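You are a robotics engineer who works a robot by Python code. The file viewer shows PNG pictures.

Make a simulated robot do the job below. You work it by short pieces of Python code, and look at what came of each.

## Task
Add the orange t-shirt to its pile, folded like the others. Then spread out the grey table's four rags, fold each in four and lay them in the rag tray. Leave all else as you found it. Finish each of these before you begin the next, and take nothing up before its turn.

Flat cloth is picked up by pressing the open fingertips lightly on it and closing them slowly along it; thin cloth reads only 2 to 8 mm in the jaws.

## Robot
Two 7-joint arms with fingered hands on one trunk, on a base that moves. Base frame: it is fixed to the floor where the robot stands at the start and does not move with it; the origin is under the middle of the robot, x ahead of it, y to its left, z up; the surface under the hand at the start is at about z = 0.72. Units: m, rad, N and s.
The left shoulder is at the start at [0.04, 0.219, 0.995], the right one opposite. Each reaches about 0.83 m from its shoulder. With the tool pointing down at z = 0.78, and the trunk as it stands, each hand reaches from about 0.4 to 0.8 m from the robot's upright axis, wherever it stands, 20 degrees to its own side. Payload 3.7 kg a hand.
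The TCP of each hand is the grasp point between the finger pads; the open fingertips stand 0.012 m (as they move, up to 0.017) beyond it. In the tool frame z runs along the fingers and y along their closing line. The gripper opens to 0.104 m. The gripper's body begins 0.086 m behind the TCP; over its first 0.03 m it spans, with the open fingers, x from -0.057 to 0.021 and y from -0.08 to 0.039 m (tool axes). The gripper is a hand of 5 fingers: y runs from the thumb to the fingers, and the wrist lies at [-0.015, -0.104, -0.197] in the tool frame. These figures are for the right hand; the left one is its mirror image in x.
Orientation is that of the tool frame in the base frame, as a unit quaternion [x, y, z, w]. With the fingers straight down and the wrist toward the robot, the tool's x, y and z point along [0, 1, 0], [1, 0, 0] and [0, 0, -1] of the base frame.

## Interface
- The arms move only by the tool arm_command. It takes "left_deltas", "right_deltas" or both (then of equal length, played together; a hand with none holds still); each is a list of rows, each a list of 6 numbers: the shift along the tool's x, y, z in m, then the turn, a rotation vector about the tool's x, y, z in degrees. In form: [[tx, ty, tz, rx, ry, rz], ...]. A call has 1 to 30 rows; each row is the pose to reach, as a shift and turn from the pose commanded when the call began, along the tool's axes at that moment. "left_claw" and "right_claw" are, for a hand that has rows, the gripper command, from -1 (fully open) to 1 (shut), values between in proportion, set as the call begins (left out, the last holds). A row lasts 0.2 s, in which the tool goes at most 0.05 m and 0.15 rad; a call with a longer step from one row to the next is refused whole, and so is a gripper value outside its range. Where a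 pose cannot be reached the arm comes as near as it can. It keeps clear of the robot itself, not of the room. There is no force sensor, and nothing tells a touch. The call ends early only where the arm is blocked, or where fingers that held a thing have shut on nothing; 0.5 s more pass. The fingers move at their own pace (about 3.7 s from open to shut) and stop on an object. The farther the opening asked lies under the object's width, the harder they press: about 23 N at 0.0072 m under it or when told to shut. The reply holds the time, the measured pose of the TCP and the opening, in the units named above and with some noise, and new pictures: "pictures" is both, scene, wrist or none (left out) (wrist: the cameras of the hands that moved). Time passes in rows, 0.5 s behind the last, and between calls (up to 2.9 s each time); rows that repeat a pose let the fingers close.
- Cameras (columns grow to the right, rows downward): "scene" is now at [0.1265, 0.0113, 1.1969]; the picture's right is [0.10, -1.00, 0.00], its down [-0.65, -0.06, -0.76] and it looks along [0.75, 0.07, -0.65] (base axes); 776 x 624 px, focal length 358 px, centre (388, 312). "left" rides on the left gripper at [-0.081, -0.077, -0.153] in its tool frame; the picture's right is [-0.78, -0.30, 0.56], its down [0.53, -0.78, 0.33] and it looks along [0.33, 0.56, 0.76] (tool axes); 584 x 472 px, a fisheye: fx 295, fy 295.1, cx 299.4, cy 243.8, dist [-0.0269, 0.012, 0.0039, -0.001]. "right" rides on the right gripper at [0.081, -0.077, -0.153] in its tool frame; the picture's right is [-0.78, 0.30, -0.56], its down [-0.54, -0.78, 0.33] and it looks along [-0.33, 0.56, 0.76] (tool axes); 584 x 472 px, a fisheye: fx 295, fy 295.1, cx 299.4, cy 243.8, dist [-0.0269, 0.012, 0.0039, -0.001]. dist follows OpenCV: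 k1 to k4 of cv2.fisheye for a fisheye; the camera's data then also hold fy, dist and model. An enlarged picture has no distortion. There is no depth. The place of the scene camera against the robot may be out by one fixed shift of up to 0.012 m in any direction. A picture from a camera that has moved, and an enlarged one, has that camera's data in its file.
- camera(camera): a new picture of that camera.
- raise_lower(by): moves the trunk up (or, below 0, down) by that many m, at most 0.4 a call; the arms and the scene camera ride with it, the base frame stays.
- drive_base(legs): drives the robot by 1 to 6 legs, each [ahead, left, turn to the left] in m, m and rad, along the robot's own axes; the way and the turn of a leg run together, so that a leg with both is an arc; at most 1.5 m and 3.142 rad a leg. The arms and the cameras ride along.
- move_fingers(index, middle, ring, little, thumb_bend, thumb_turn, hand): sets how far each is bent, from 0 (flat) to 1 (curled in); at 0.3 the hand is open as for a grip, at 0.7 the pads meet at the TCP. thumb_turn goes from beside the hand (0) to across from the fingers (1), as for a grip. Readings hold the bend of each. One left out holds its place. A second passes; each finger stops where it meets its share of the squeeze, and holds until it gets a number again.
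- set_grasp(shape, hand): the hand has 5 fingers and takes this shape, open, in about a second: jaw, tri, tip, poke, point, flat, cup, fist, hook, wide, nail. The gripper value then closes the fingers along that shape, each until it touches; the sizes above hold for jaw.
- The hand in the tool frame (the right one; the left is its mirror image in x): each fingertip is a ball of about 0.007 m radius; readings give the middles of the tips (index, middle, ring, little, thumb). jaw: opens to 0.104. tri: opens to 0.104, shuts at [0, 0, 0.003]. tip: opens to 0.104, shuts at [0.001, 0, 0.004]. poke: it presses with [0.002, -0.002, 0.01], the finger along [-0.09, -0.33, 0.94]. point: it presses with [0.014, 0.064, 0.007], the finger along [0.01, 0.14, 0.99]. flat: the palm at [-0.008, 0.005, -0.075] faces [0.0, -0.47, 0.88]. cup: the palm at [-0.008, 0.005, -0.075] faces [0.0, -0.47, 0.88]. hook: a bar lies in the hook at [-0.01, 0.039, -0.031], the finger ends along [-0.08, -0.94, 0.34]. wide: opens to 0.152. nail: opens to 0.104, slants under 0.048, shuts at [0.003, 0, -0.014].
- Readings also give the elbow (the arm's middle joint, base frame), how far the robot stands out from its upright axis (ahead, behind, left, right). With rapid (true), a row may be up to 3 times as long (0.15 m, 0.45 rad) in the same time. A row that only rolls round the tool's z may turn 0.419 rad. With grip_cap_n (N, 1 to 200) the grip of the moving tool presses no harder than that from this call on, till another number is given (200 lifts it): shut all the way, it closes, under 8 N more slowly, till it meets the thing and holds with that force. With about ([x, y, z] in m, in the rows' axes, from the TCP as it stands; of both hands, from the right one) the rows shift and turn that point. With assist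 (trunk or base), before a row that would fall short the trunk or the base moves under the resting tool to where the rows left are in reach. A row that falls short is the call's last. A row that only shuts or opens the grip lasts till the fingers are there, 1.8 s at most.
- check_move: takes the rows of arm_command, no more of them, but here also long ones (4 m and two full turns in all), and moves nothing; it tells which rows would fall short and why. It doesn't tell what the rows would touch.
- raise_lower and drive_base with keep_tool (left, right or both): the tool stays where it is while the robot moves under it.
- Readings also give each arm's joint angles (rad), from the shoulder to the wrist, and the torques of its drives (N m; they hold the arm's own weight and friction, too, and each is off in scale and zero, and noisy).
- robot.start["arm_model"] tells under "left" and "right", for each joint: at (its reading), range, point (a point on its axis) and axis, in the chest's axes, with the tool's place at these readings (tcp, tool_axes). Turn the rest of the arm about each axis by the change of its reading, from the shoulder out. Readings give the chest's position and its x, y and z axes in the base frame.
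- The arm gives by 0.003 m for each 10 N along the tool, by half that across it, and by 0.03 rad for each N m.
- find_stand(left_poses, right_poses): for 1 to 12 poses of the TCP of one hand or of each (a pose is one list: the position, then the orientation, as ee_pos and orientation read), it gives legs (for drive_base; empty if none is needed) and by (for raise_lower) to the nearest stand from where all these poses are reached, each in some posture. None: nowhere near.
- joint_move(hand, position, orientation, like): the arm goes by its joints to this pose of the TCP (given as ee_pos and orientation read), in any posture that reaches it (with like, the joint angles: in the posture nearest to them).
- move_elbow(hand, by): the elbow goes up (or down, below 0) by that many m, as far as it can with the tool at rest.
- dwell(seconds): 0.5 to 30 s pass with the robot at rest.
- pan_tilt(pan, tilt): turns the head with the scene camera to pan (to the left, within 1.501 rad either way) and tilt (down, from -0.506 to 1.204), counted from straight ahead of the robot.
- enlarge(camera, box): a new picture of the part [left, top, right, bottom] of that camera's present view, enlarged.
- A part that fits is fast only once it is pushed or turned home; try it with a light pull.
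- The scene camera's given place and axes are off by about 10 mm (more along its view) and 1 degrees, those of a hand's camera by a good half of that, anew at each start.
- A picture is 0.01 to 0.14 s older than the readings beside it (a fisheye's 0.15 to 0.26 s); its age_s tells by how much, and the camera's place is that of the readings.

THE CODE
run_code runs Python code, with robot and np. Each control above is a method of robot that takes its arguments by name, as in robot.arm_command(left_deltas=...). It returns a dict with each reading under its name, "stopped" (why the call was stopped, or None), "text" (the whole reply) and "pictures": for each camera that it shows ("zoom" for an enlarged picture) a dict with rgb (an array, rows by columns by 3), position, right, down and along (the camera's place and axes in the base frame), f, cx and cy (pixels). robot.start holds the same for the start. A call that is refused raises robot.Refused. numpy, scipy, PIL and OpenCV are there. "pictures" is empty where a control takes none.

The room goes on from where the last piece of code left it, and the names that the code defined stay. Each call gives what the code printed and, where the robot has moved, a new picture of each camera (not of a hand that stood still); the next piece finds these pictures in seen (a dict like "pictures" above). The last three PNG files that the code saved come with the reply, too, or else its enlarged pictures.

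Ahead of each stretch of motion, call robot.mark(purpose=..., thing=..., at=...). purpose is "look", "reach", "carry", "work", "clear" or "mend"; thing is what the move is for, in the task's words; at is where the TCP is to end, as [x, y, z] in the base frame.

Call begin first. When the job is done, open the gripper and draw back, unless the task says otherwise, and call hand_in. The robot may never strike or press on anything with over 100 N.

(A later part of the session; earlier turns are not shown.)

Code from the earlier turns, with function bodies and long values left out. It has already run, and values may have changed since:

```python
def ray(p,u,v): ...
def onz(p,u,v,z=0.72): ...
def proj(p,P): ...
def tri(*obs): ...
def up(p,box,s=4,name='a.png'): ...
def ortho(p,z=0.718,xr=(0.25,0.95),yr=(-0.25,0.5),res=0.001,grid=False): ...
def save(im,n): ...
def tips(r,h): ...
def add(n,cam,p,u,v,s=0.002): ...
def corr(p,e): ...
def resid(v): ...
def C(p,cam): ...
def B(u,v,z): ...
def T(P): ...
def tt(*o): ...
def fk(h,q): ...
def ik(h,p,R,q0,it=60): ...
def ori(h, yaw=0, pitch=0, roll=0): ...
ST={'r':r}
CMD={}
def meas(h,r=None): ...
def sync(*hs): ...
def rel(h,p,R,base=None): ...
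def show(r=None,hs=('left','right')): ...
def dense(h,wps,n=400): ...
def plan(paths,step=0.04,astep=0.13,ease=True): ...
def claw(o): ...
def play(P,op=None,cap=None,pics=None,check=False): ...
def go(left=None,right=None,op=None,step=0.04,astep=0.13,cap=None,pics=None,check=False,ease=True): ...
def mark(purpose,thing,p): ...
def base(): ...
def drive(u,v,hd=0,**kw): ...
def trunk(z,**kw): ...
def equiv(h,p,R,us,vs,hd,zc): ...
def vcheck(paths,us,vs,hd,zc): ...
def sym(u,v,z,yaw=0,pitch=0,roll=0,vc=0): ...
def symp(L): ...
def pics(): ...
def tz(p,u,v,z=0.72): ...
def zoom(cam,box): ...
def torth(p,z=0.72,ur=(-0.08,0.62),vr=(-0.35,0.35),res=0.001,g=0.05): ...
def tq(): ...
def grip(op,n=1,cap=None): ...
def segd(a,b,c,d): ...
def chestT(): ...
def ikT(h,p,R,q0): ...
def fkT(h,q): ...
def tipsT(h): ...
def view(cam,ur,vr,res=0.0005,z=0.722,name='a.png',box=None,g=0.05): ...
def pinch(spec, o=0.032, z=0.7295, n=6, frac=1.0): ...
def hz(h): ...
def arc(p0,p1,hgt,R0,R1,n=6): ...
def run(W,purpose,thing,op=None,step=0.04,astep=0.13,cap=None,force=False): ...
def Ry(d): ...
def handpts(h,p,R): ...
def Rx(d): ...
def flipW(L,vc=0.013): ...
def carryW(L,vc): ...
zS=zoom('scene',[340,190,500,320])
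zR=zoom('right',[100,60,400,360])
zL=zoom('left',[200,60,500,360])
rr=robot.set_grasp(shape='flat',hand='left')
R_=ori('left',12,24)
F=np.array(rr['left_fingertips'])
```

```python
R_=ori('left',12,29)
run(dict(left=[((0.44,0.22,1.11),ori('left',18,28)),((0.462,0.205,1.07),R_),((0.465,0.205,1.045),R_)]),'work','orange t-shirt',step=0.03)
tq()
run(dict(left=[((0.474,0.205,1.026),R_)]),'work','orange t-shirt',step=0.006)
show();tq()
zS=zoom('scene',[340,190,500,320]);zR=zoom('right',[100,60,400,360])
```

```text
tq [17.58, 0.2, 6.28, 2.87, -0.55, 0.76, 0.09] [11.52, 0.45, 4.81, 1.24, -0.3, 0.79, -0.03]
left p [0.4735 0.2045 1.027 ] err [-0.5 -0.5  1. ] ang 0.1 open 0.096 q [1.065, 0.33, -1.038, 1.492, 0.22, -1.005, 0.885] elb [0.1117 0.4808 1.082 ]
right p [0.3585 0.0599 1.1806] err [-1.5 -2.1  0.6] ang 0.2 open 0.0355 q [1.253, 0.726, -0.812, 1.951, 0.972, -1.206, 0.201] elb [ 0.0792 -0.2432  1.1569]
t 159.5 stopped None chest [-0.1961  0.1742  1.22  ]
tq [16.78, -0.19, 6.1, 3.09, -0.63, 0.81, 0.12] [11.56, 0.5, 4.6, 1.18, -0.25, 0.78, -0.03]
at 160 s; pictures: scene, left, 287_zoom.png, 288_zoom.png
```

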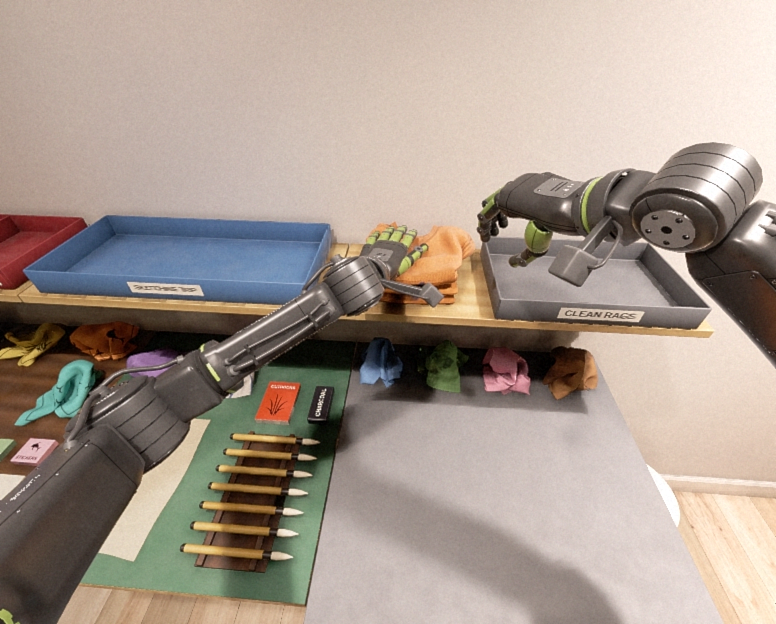

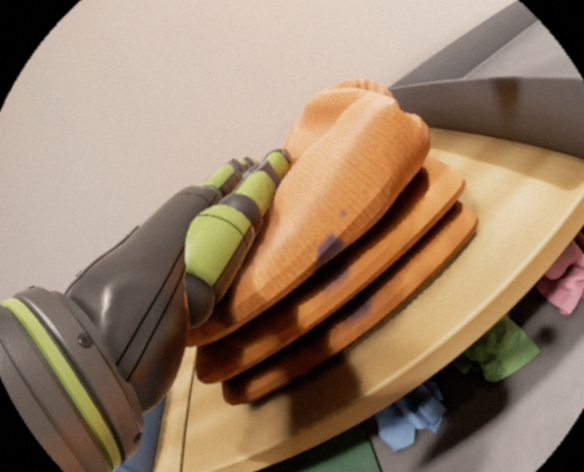

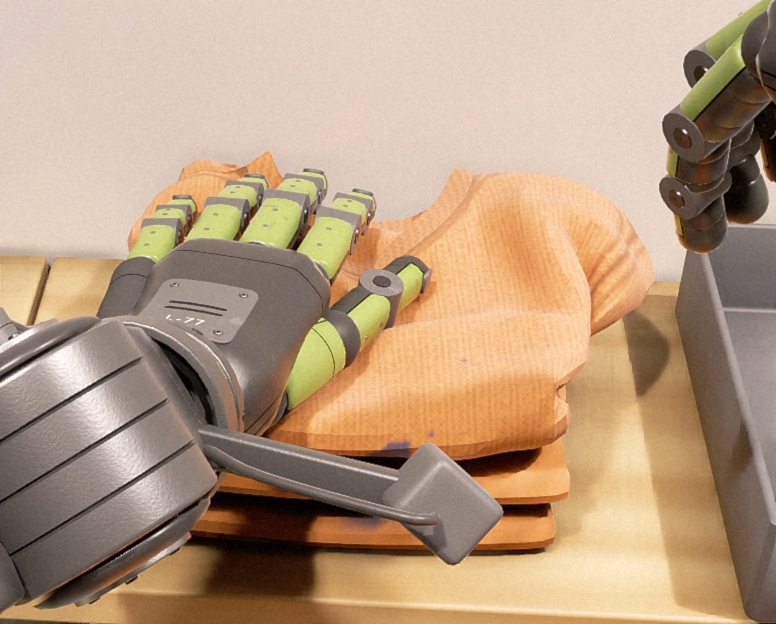

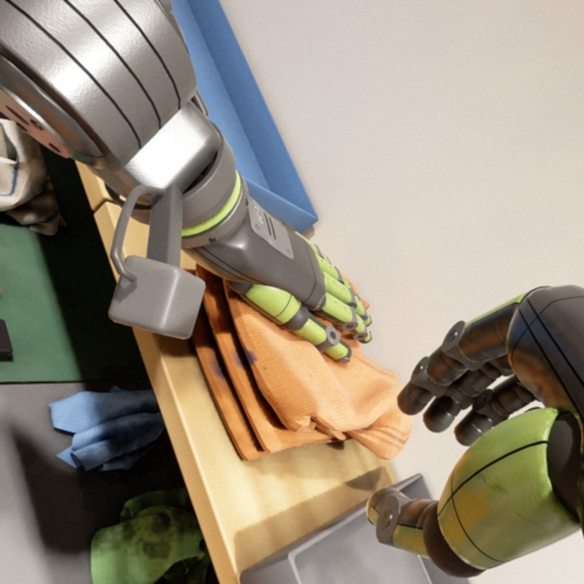

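```python
run(dict(left=[((0.488,0.205,1.018),ori('left',12,27))]),'work','orange t-shirt',step=0.005)
show(hs=['left']);tq()
RR=Ry(-22)@ori('right',78,22)
W=dict(right=[((0.48,0.035,1.14),RR),((0.515,0.04,1.10),RR),((0.517,0.052,1.086),RR),((0.517,0.075,1.084),RR),((0.517,0.098,1.085),RR)])
for p,R in W['right']:
    a,w,c=handpts('right',p,R);print('low',a[:,2].min().round(3),'far',a[:,0].max().round(3),'wrist',w,'cam',c)
run(W,'work','orange t-shirt',op={'right':0.004},step=0.016)
show();tq()
zS=zoom('scene',[340,190,500,320]);zR=zoom('right',[150,130,400,380])
```

```text
left p [0.487  0.2035 1.0198] err [-1.  -1.5  1.8] ang 0.5 open 0.096 q [1.1, 0.305, -1.065, 1.4, 0.264, -0.967, 0.869] elb [0.1184 0.4737 1.0901]
t 160.8 stopped None chest [-0.1967  0.174   1.22  ]
tq [16.28, 0.37, 5.66, 2.56, -0.5, 0.54, 0.12] [11.38, 0.05, 5.05, 1.12, -0.29, 0.82, -0.03]
low 1.145 far 0.525 wrist [ 0.407  -0.1346  1.2655] cam [ 0.3394 -0.0741  1.2051]
low 1.105 far 0.56 wrist [ 0.442  -0.1296  1.2255] cam [ 0.3744 -0.0691  1.1651]
low 1.091 far 0.562 wrist [ 0.444  -0.1176  1.2115] cam [ 0.3764 -0.0571  1.1511]
low 1.089 far 0.562 wrist [ 0.444  -0.0946  1.2095] cam [ 0.3764 -0.0341  1.1491]
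low 1.09 far 0.562 wrist [ 0.444  -0.0716  1.2105] cam [ 0.3764 -0.0111  1.1501]
left p [0.4879 0.2041 1.0197] err [-0.1 -0.9  1.7] ang 0.4 open 0.096 q [1.101, 0.305, -1.065, 1.401, 0.265, -0.97, 0.869] elb [0.1184 0.4737 1.0901]
right p [0.5161 0.0966 1.0866] err [-0.9 -1.4  1.6] ang 0.3 open 0.0042 q [1.36, 0.213, -0.67, 0.532, 1.726, -1.185, -1.56] elb [ 0.1493 -0.0982  1.1709]
t 165.2 stopped None chest [-0.1957  0.1745  1.2199]
tq [16.83, 0.0, 5.63, 2.44, -0.48, 0.59, 0.13] [15.61, -0.15, 2.38, 4.32, 0.72, 0.43, -0.03]
at 165 s; pictures: scene, right, left, 294_zoom.png, 295_zoom.png
```

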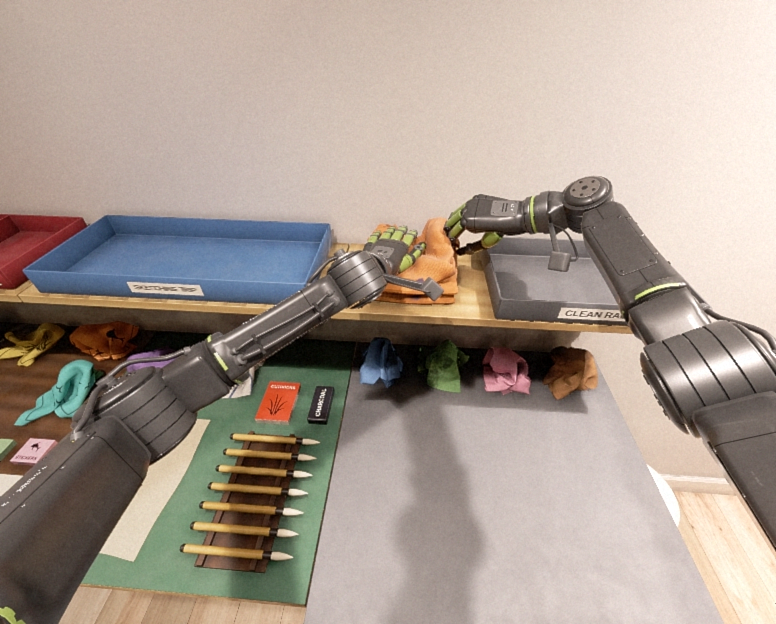

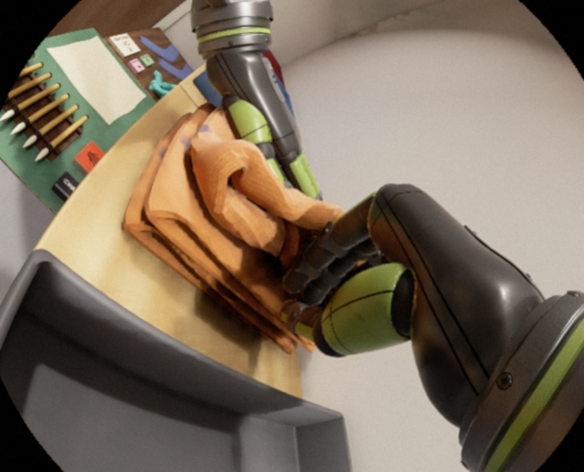

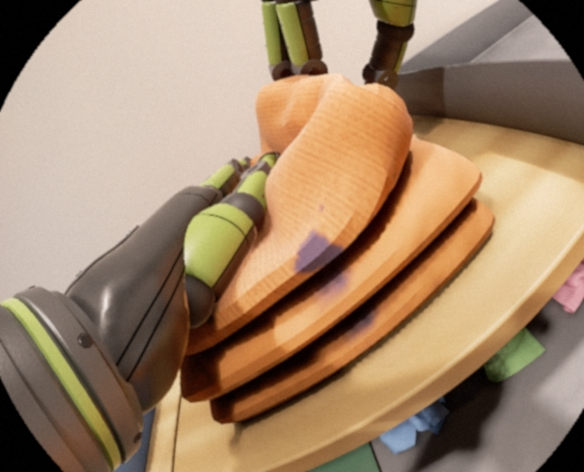

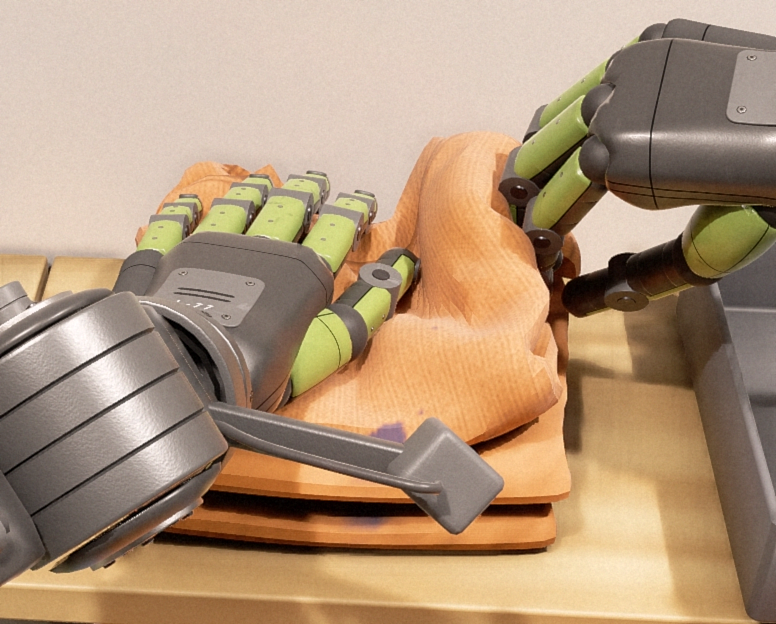

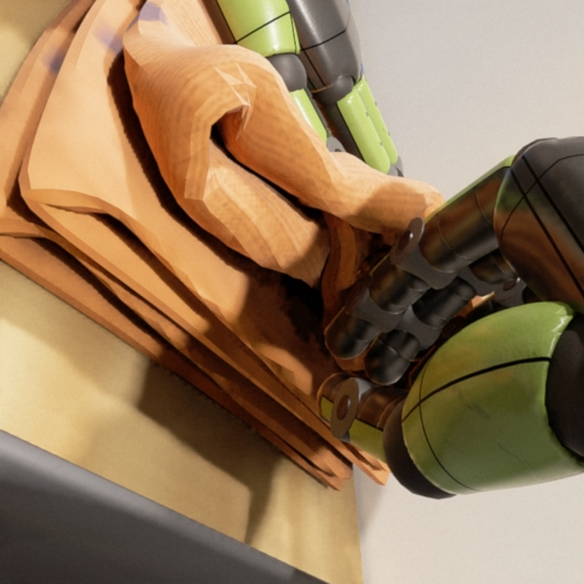

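```python
run(dict(right=[((0.515,0.06,1.088),RR),((0.50,0.02,1.12),RR),((0.49,-0.01,1.14),RR)],left=[((0.487,0.205,1.04),ori('left',12,27)),((0.47,0.23,1.09),ori('left',15,25)),((0.42,0.30,1.14),ori('left',35,25))]),'clear','orange t-shirt',step=0.025)
show()
zS=zoom('scene',[340,190,500,320]);zR=zoom('right',[100,60,400,360]);zL=zoom('left',[220,100,520,400])
```

```text
left p [0.42   0.2999 1.1409] err [ 0.  -0.1  0.9] ang 0.2 open 0.096 q [1.244, 0.716, -0.901, 1.655, 1.134, -0.962, 0.202] elb [0.0803 0.5905 1.1521]
right p [ 0.4885 -0.0115  1.1407] err [-1.5 -1.5  0.7] ang 0.1 open 0.0042 q [1.396, 0.452, -0.677, 0.675, 1.824, -1.354, -1.503] elb [ 0.1299 -0.1715  1.185 ]
t 167.5 stopped None chest [-0.1956  0.1749  1.2197]
at 168 s; pictures: scene, right, left, 299_zoom.png, 300_zoom.png, 301_zoom.png
```

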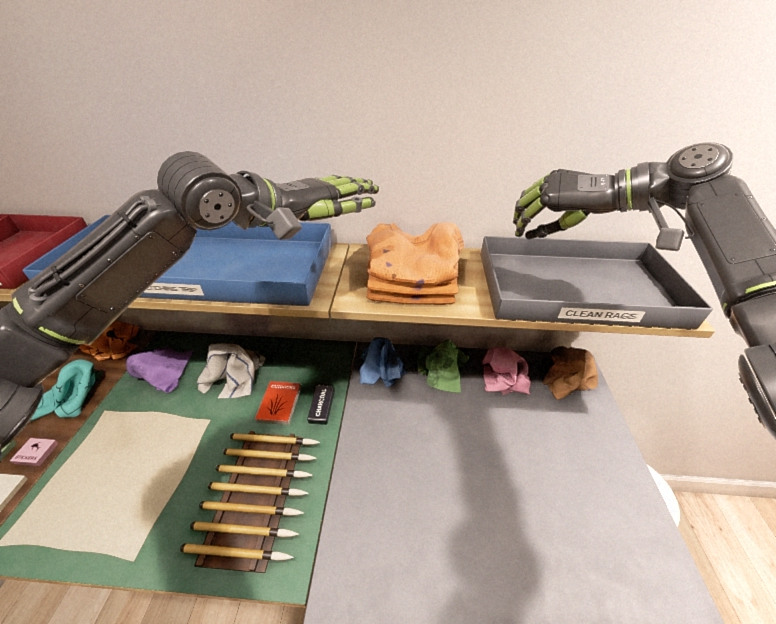

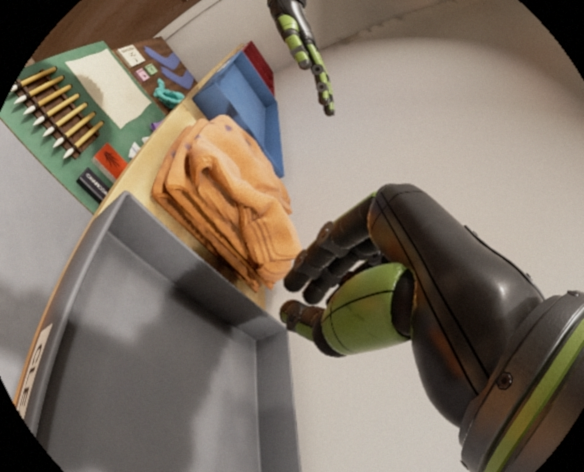

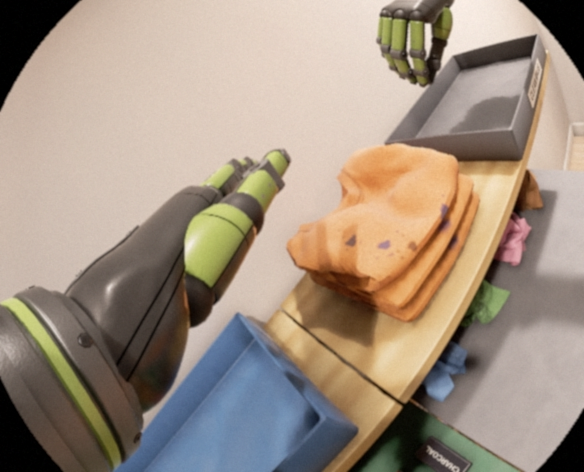

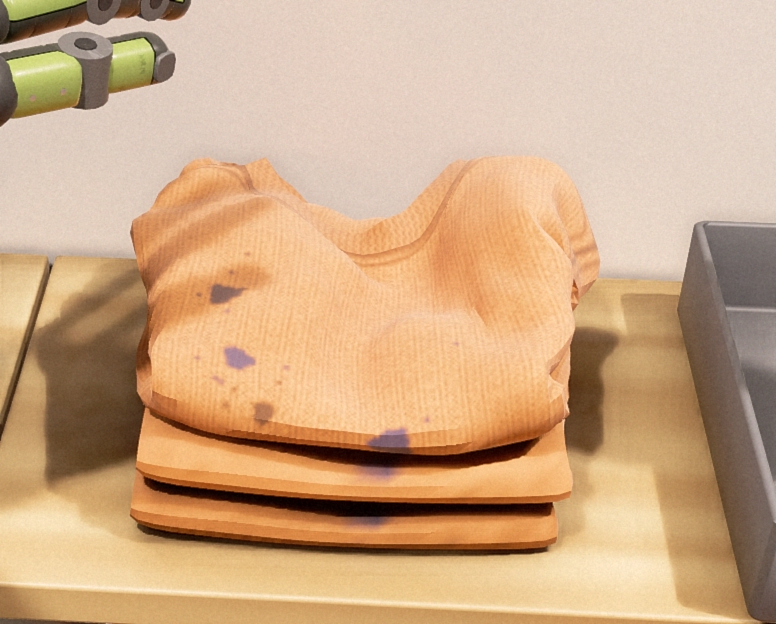

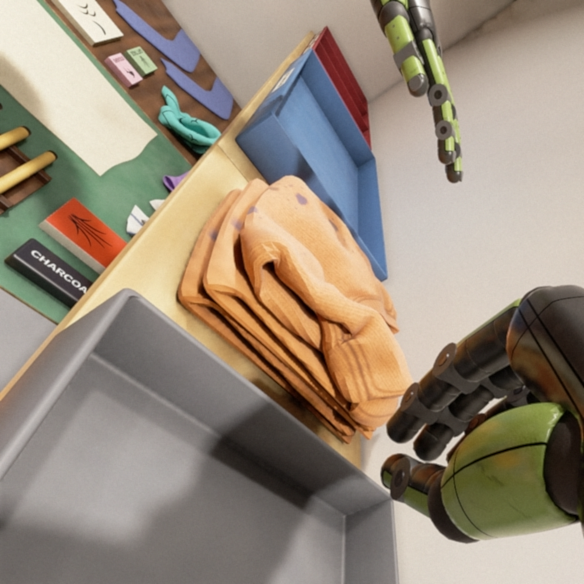

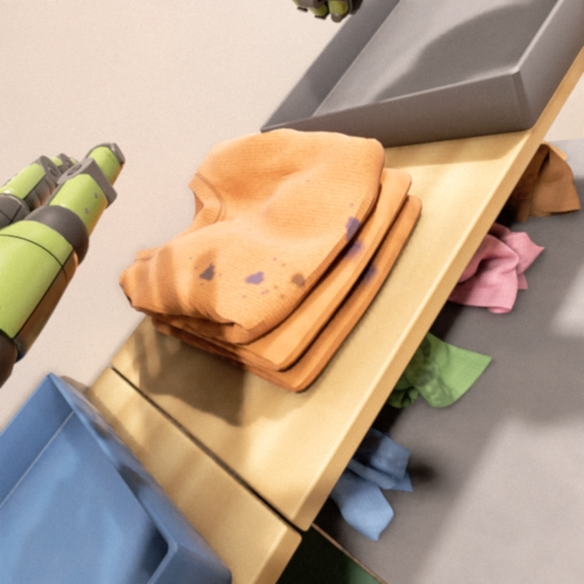

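```python
print('tipL',tt((zS,265,157),(zL,133,255)))
print('tipR',tt((zS,452,163),(zL,190,184)))
print('neck',tt((zS,372,263),(zL,222,213)))
print('stain1',tt((zS,225,293),(zL,207,273)),'stain2',tt((zS,238,358),(zL,255,278),(zR,301,199)))
print('purple',tt((zS,390,440),(zL,352,226),(zR,240,224)))
print('dot',tt((zS,456,343),(zL,329,174)))
print('lobe',tt((zS,598,280),(zR,355,405)))
print('shL',tt((zS,133,225),(zL,136,310)))
zR2=zoom('right',[170,130,310,300]);zL2=zoom('left',[275,215,415,325])
```

```text
tipL (array([0.6072, 0.2217, 1.0843]), array([0.0005, 0.0005]))
tipR (array([0.5761, 0.1431, 1.1002]), array([0.0008, 0.0008]))
neck (array([0.5049, 0.1746, 1.0951]), array([0.0011, 0.0011]))
stain1 (array([0.4725, 0.2288, 1.0971]), array([0.0001, 0.0001])) stain2 (array([0.437 , 0.2218, 1.093 ]), array([0.0008, 0.0005, 0.0011]))
purple (array([0.416 , 0.1631, 1.072 ]), array([0.0038, 0.0024, 0.0039]))
dot (array([0.4279, 0.1464, 1.1051]), array([0.0027, 0.0027]))
lobe (array([0.5351, 0.0836, 1.0762]), array([0.0026, 0.0026]))
shL (array([0.532 , 0.2705, 1.089 ]), array([0.0017, 0.0017]))
at 168 s; pictures: 303_zoom.png, 304_zoom.png
```

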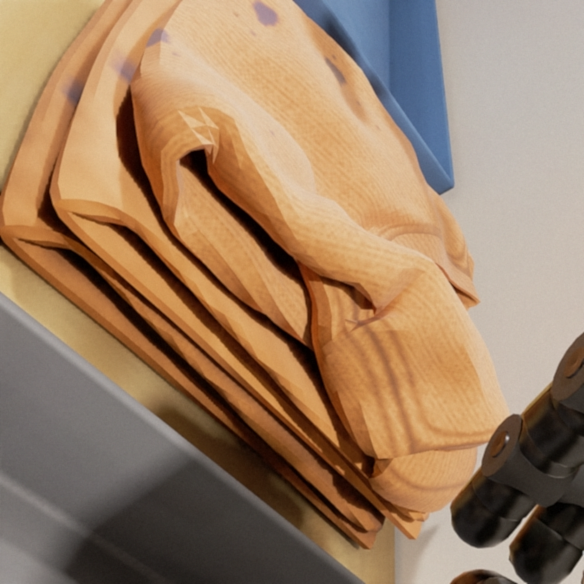

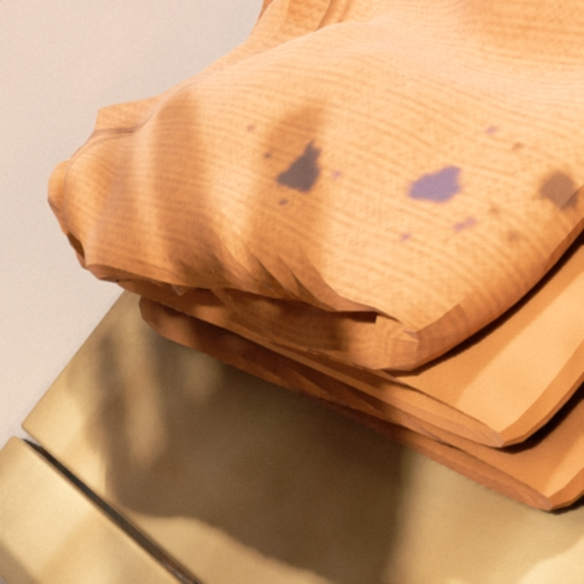

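```python
R_=ori('left',10,27)
run(dict(left=[((0.455,0.19,1.10),ori('left',15,27)),((0.468,0.15,1.065),R_),((0.47,0.147,1.04),R_)],right=[((0.46,-0.05,1.155),RR),((0.43,-0.08,1.17),RR),((0.41,-0.09,1.17),RR)]),'work','orange t-shirt',step=0.035)
run(dict(left=[((0.478,0.149,1.024),R_),((0.488,0.151,1.015),R_)]),'work','orange t-shirt',step=0.005)
show(hs=['left']);tq()
run(dict(left=[((0.488,0.152,1.04),R_),((0.47,0.2,1.10),ori('left',18,25)),((0.44,0.30,1.14),ori('left',45,25))]),'clear','orange t-shirt',step=0.035)
zS=zoom('scene',[340,190,500,320]);zR=zoom('right',[130,50,400,320]);zL=zoom('left',[220,100,520,400])
```

```text
left p [0.4864 0.1488 1.018 ] err [-1.6 -2.2  3. ] ang 0.4 open 0.096 q [1.129, 0.157, -1.11, 1.293, 0.173, -1.018, 0.967] elb [0.1293 0.4266 1.0949]
t 171.5 stopped None chest [-0.1969  0.1729  1.2211]
tq [15.65, -0.02, 4.7, 1.33, -0.44, 0.04, 0.07] [13.29, 1.04, 3.75, 2.76, 0.68, 0.56, -0.06]
at 174 s; pictures: scene, right, left, 311_zoom.png, 312_zoom.png, 313_zoom.png
```

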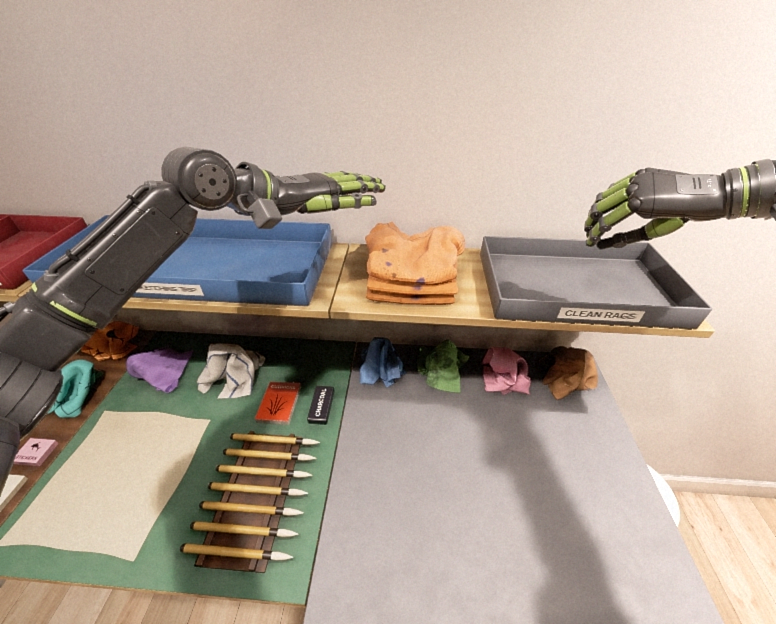

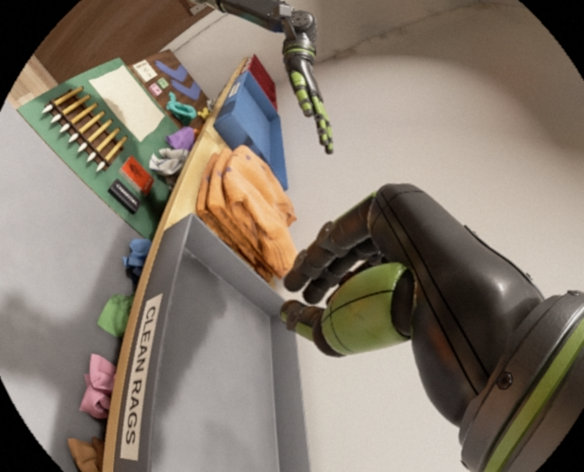

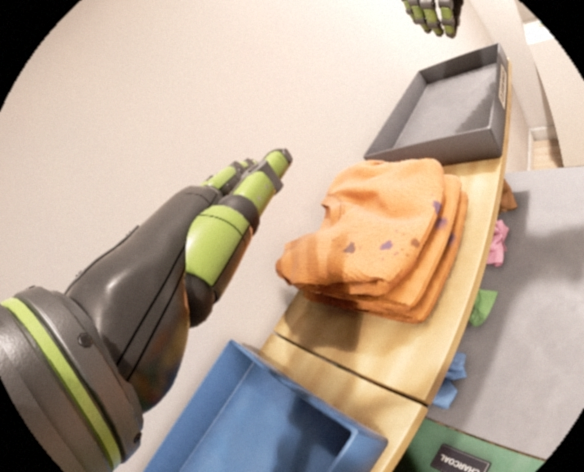

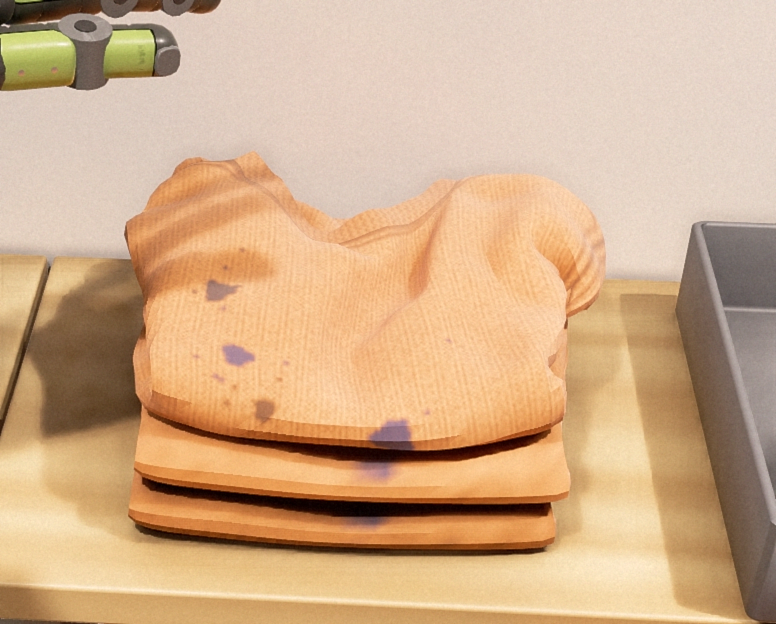

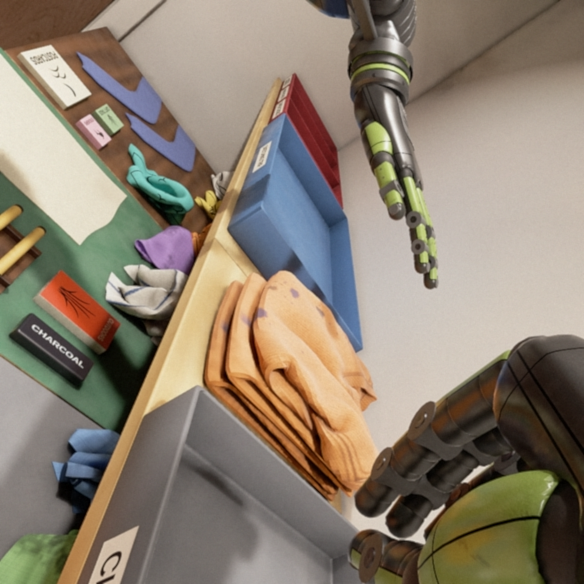

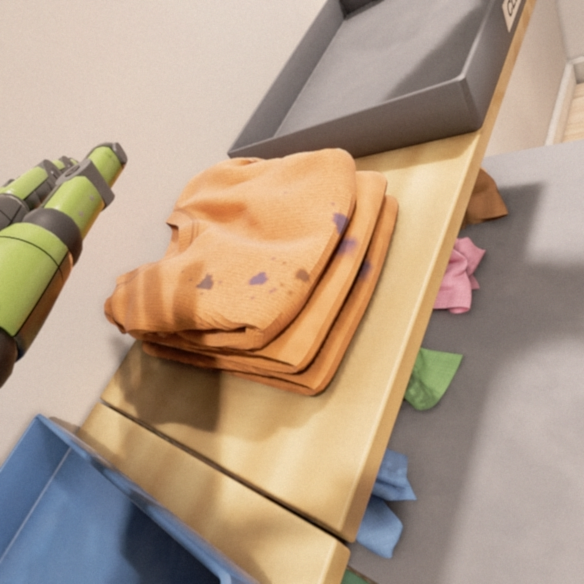

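```python
print('tipL',tt((zS,252,152),(zL,119,277)))
print('shL2',tt((zS,190,158),(zL,105,303)))
print('shL',tt((zS,125,233),(zL,130,337)))
print('tipR',tt((zS,436,183),(zL,167,221)))
print('lobe',tt((zS,600,290),(zR,350,490)))
print('stain1',tt((zS,221,291),(zL,206,283),(zR,294,292)))
def shW(L):
    return {'left':[((u,vc+v,z),Ry(th)@Rx(-ph)@ori('left',75,8)) for u,vc,v,z,th,ph in L],'right':[((u,vc-v,z),Ry(th)@Rx(ph)@ori('right',75,8)) for u,vc,v,z,th,ph in L]}
L=[(0.55,0.18,0.075,1.13,-32,0),(0.56,0.18,0.072,1.09,-32,0),(0.53,0.18,0.06,1.2,-45,5),(0.45,0.18,0.06,1.33,-60,10),(0.36,0.18,0.06,1.42,-70,15)]
for p,R in shW(L)['left']:
    a,w,c=handpts('left',p,R);print('far',a[:,0].max().round(3),'wrist',w,'cam',c)
for us in(-0.203,-0.175): vcheck(shW(L),us,0.175,0,1.22)
```

```text
tipL (array([0.5845, 0.2255, 1.0974]), array([0.0011, 0.0011]))
shL2 (array([0.5844, 0.2516, 1.094 ]), array([0.0008, 0.0008]))
shL (array([0.5321, 0.273 , 1.087 ]), array([0.0004, 0.0004]))
tipR (array([0.5895, 0.1475, 1.0853]), array([0., 0.]))
lobe (array([0.5551, 0.0782, 1.0657]), array([0.0074, 0.0074]))
stain1 (array([0.4511, 0.2326, 1.103 ]), array([0.0082, 0.0106, 0.0166]))
far 0.588 wrist [0.438  0.3848 1.273 ] cam [0.3876 0.3283 1.1946]
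far 0.598 wrist [0.448  0.3818 1.233 ] cam [0.3976 0.3253 1.1546]
far 0.556 wrist [0.3972 0.3851 1.3056] cam [0.3622 0.3252 1.2215]
far 0.462 wrist [0.3059 0.3992 1.391 ] cam [0.2892 0.3366 1.3033]
far 0.363 wrist [0.2211 0.4122 1.4501] cam [0.2146 0.3472 1.3628]
every row is in reach
left fingertips at the last pose, as now bent (base frame): [[0.632, 0.256, 1.452], [0.642, 0.249, 1.475], [0.651, 0.263, 1.491], [0.658, 0.293, 1.507], [0.615, 0.294, 1.417]]
right fingertips at the last pose, as now bent (base frame): [[0.68, 0.22, 1.418], [0.687, 0.216, 1.433], [0.689, 0.21, 1.45], [0.683, 0.204, 1.467], [0.685, 0.201, 1.417]]
every row is in reach
left fingertips at the last pose, as now bent (base frame): [[0.604, 0.258, 1.452], [0.615, 0.252, 1.475], [0.623, 0.266, 1.491], [0.63, 0.296, 1.507], [0.587, 0.297, 1.417]]
right fingertips at the last pose, as now bent (base frame): [[0.653, 0.223, 1.418], [0.659, 0.218, 1.433], [0.661, 0.213, 1.45], [0.655, 0.207, 1.467], [0.657, 0.204, 1.417]]
at 174 s; pictures: scene
```

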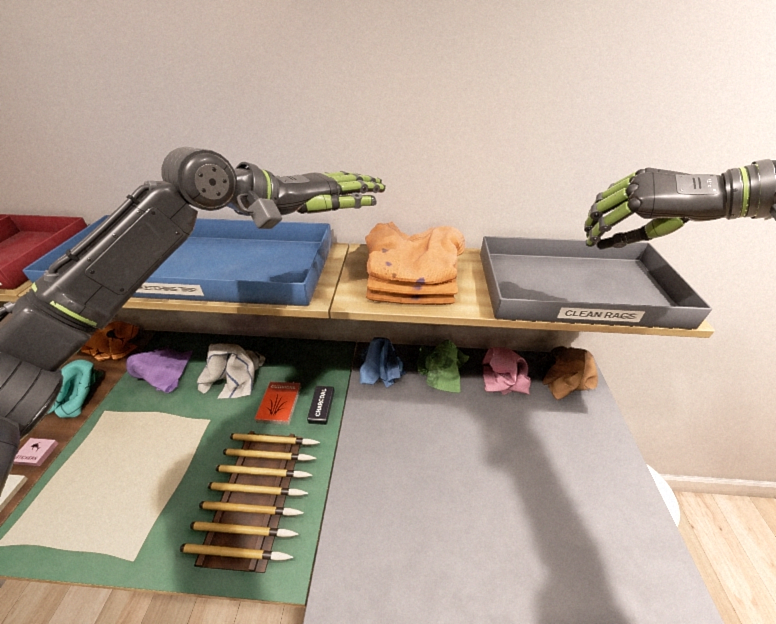

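```python
mark('mend','orange t-shirt',(0.566,0.108,1.125))
rr=robot.set_grasp(shape='jaw',hand='left');ST['r']=rr
RL=Ry(-32)@ori('left',75,8);RR=Ry(-32)@ori('right',75,8)
run(dict(left=[((0.5,0.275,1.15),Ry(-28)@ori('left',65,10)),((0.562,0.258,1.128),RL)],right=[((0.5,0.05,1.16),RR),((0.562,0.106,1.125),RR)]),'mend','orange t-shirt',op={'left':0.036,'right':0.036},step=0.02)
show()
zS=zoom('scene',[340,190,500,320]);zR=zoom('right',[150,130,400,380]);zL=zoom('left',[200,130,450,380])
```

```text
left p [0.5641 0.257  1.1281] err [ 2.1 -1.   0.1] ang 0.2 open 0.0358 q [1.555, 0.101, -0.824, 0.323, 1.62, -1.037, -1.555] elb [0.1569 0.4122 1.2292]
right p [0.561  0.1048 1.1264] err [-1.  -1.2  1.4] ang 0.1 open 0.0362 q [1.515, 0.11, -0.77, 0.414, 1.532, -1.031, -1.487] elb [ 0.1569 -0.0643  1.2169]
t 179.2 stopped None chest [-0.1946  0.1748  1.22  ]
at 179 s; pictures: scene, right, left, 321_zoom.png, 322_zoom.png, 323_zoom.png
```

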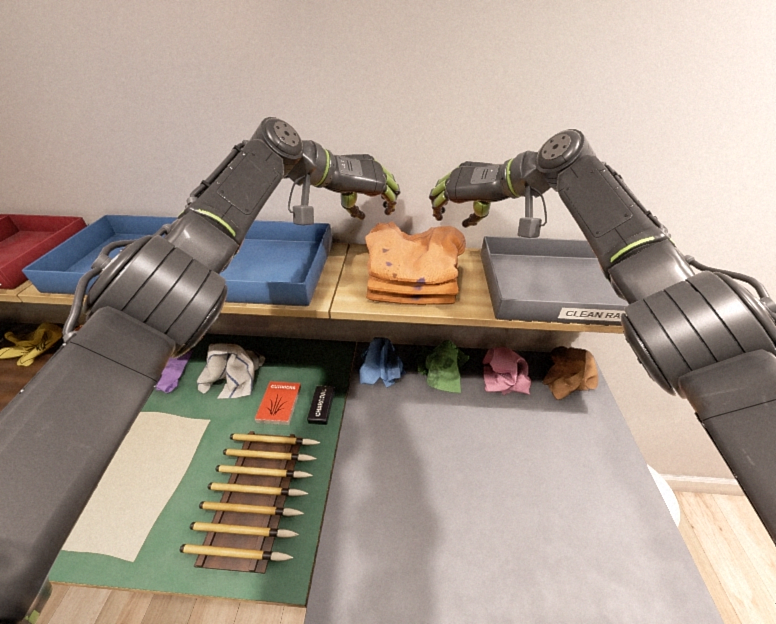

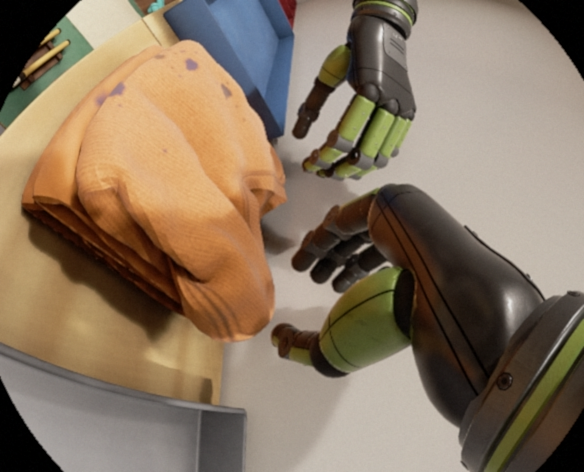

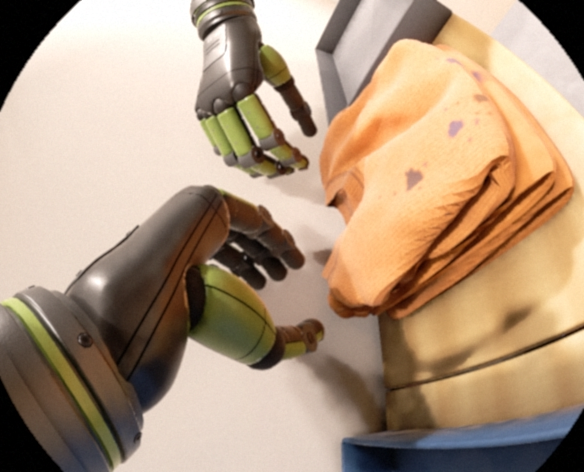

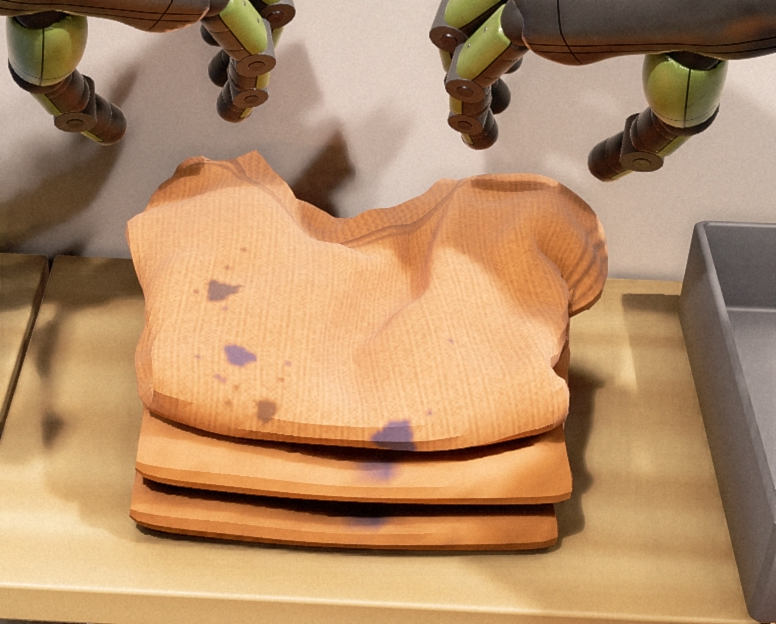

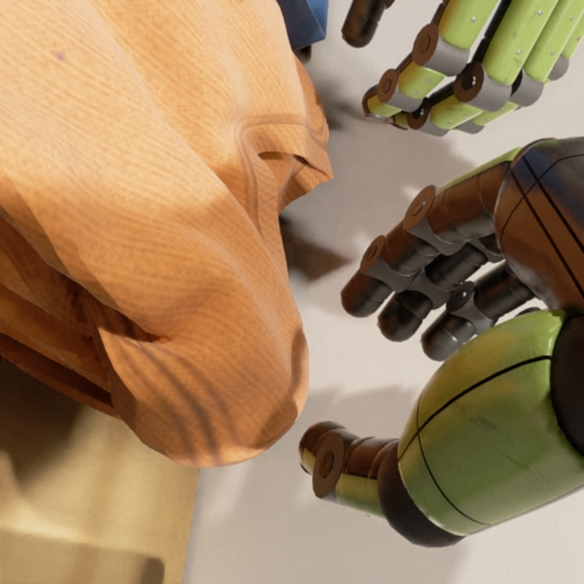

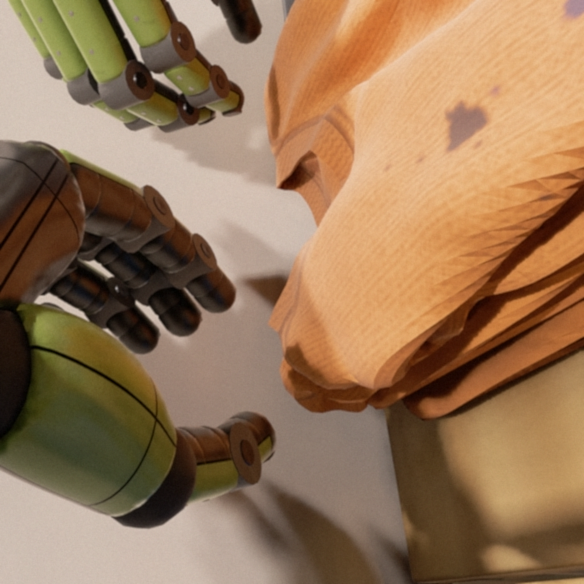

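```python
RL=Ry(-36)@ori('left',72,8);RR=Ry(-36)@ori('right',72,8)
rr=run(dict(left=[((0.552,0.253,1.091),RL)],right=[((0.556,0.108,1.086),RR)]),'mend','orange t-shirt',step=0.012)
show();tq()
if rr:
    P={}
    for h,s in(('left',-1),('right',1)):
        p,R=CMD[h];P[h]=[(p+np.array([0,s*0.006,0.0])*min(1,(i+1)/6),R) for i in range(8)]
    rr=play(P,{'left':0,'right':0});print(rr['left_fingertips'],rr['right_fingertips'])
    RL=Ry(-45)@ori('left',72,8);RR=Ry(-45)@ori('right',72,8)
    run(dict(left=[((0.53,0.243,1.15),RL)],right=[((0.533,0.118,1.148),RR)]),'mend','orange t-shirt',step=0.018)
show()
zS=zoom('scene',[340,170,500,320]);zR=zoom('right',[100,130,400,430]);zL=zoom('left',[200,130,500,430])
```

```text
left p [0.5522 0.2517 1.0921] err [ 0.2 -1.3  1.1] ang 0.4 open 0.0358 q [1.353, 0.271, -0.897, 0.768, 1.581, -0.853, -1.349] elb [0.1445 0.4644 1.166 ]
right p [0.553  0.1067 1.0883] err [-3.  -1.3  2.3] ang 0.1 open 0.0339 q [1.33, 0.243, -0.843, 0.768, 1.508, -0.86, -1.328] elb [ 0.1461 -0.1054  1.1599]
t 181.2 stopped None chest [-0.1951  0.1748  1.2205]
tq [20.05, -0.24, 4.58, 3.12, 0.69, 0.86, 0.14] [15.37, -0.81, 2.91, 3.36, 0.45, 0.45, 0.01]
[[-0.0083, 0.0048, 0.0043], [0.0125, -0.0008, 0.0031], [0.0279, -0.0002, 0.0002], [0.0434, 0.003, -0.0119], [-0.0008, -0.0088, 0.0036]] [[0.0086, 0.0109, 0.005], [-0.01, 0.0072, 0.0061], [-0.0273, 0.001, 0.0013], [-0.0422, 0.0017, -0.0131], [0.0004, -0.0067, 0.0041]]
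left p [0.5287 0.2422 1.151 ] err [-1.3 -0.8  1. ] ang 0.3 open 0.0 q [1.333, 0.393, -0.92, 1.115, 1.426, -0.763, -1.126] elb [0.1328 0.5012 1.163 ]
right p [0.5315 0.1168 1.1489] err [-1.5 -1.2  0.9] ang 0.3 open 0.0 q [1.309, 0.351, -0.857, 1.094, 1.368, -0.789, -1.131] elb [ 0.1366 -0.1388  1.156 ]
t 186.6 stopped None chest [-0.1951  0.1751  1.2206]
at 187 s; pictures: scene, right, left, 330_zoom.png, 331_zoom.png, 332_zoom.png
```

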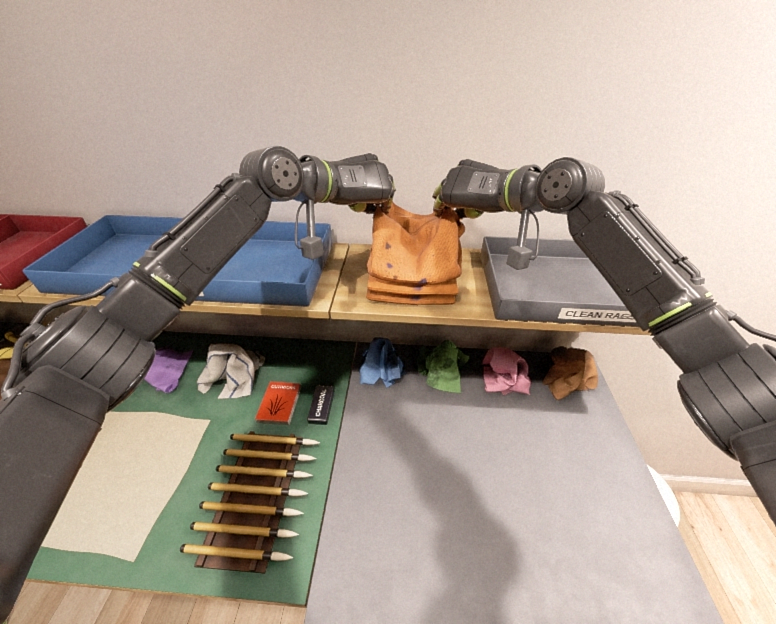

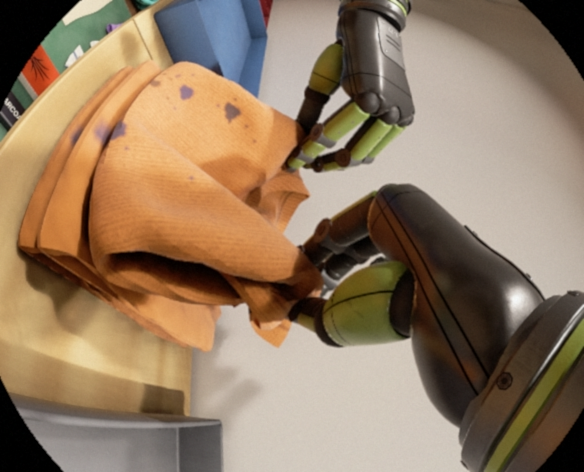

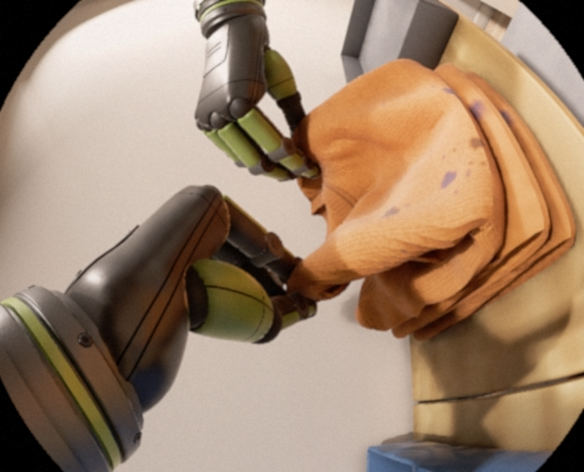

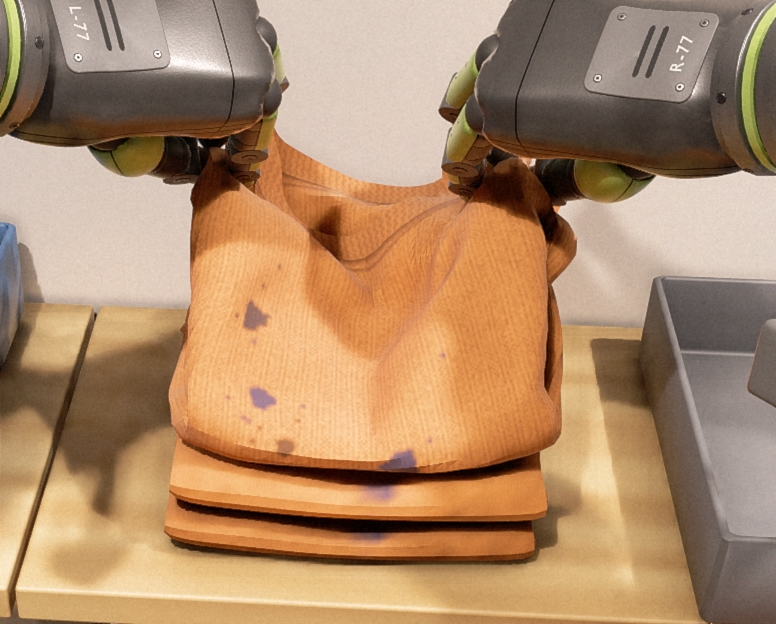

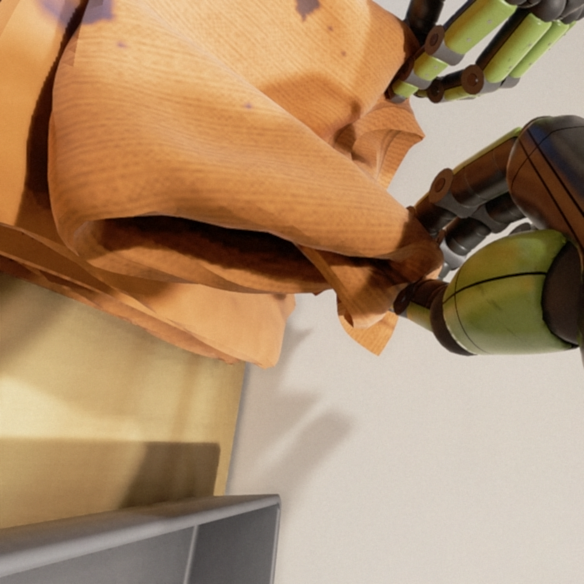

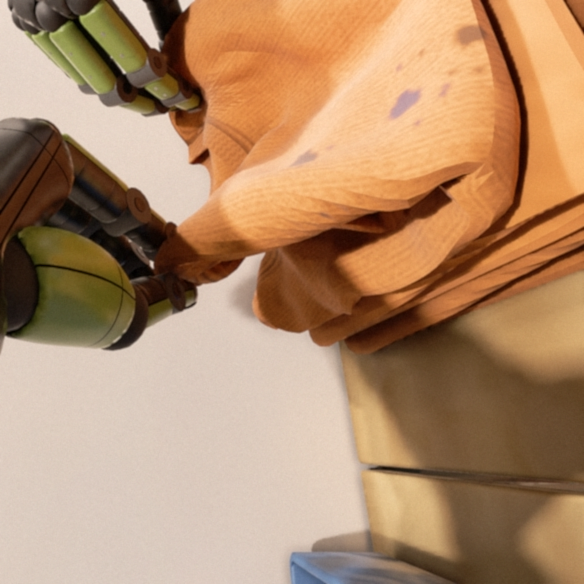

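```python
RL=Ry(-58)@ori('left',72,8);RR=Ry(-58)@ori('right',72,8)
run(dict(left=[((0.48,0.245,1.225),RL)],right=[((0.483,0.117,1.223),RR)]),'mend','orange t-shirt',step=0.025)
show()
zS=zoom('scene',[330,130,510,320]);zR=zoom('right',[60,130,400,470]);zL=zoom('left',[200,130,540,470])
```

```text
left p [0.4785 0.2441 1.2254] err [-1.5 -0.9  0.4] ang 0.4 open 0.0 q [1.337, 0.555, -0.923, 1.494, 1.229, -0.686, -0.902] elb [0.1127 0.5476 1.1689]
right p [0.4818 0.1153 1.2244] err [-1.2 -1.7  1.4] ang 0.2 open 0.0 q [1.288, 0.496, -0.836, 1.48, 1.166, -0.737, -0.92] elb [ 0.1189 -0.1817  1.1541]
t 188.1 stopped None chest [-0.1956  0.1751  1.2205]
at 188 s; pictures: scene, right, left, 336_zoom.png, 337_zoom.png, 338_zoom.png
```

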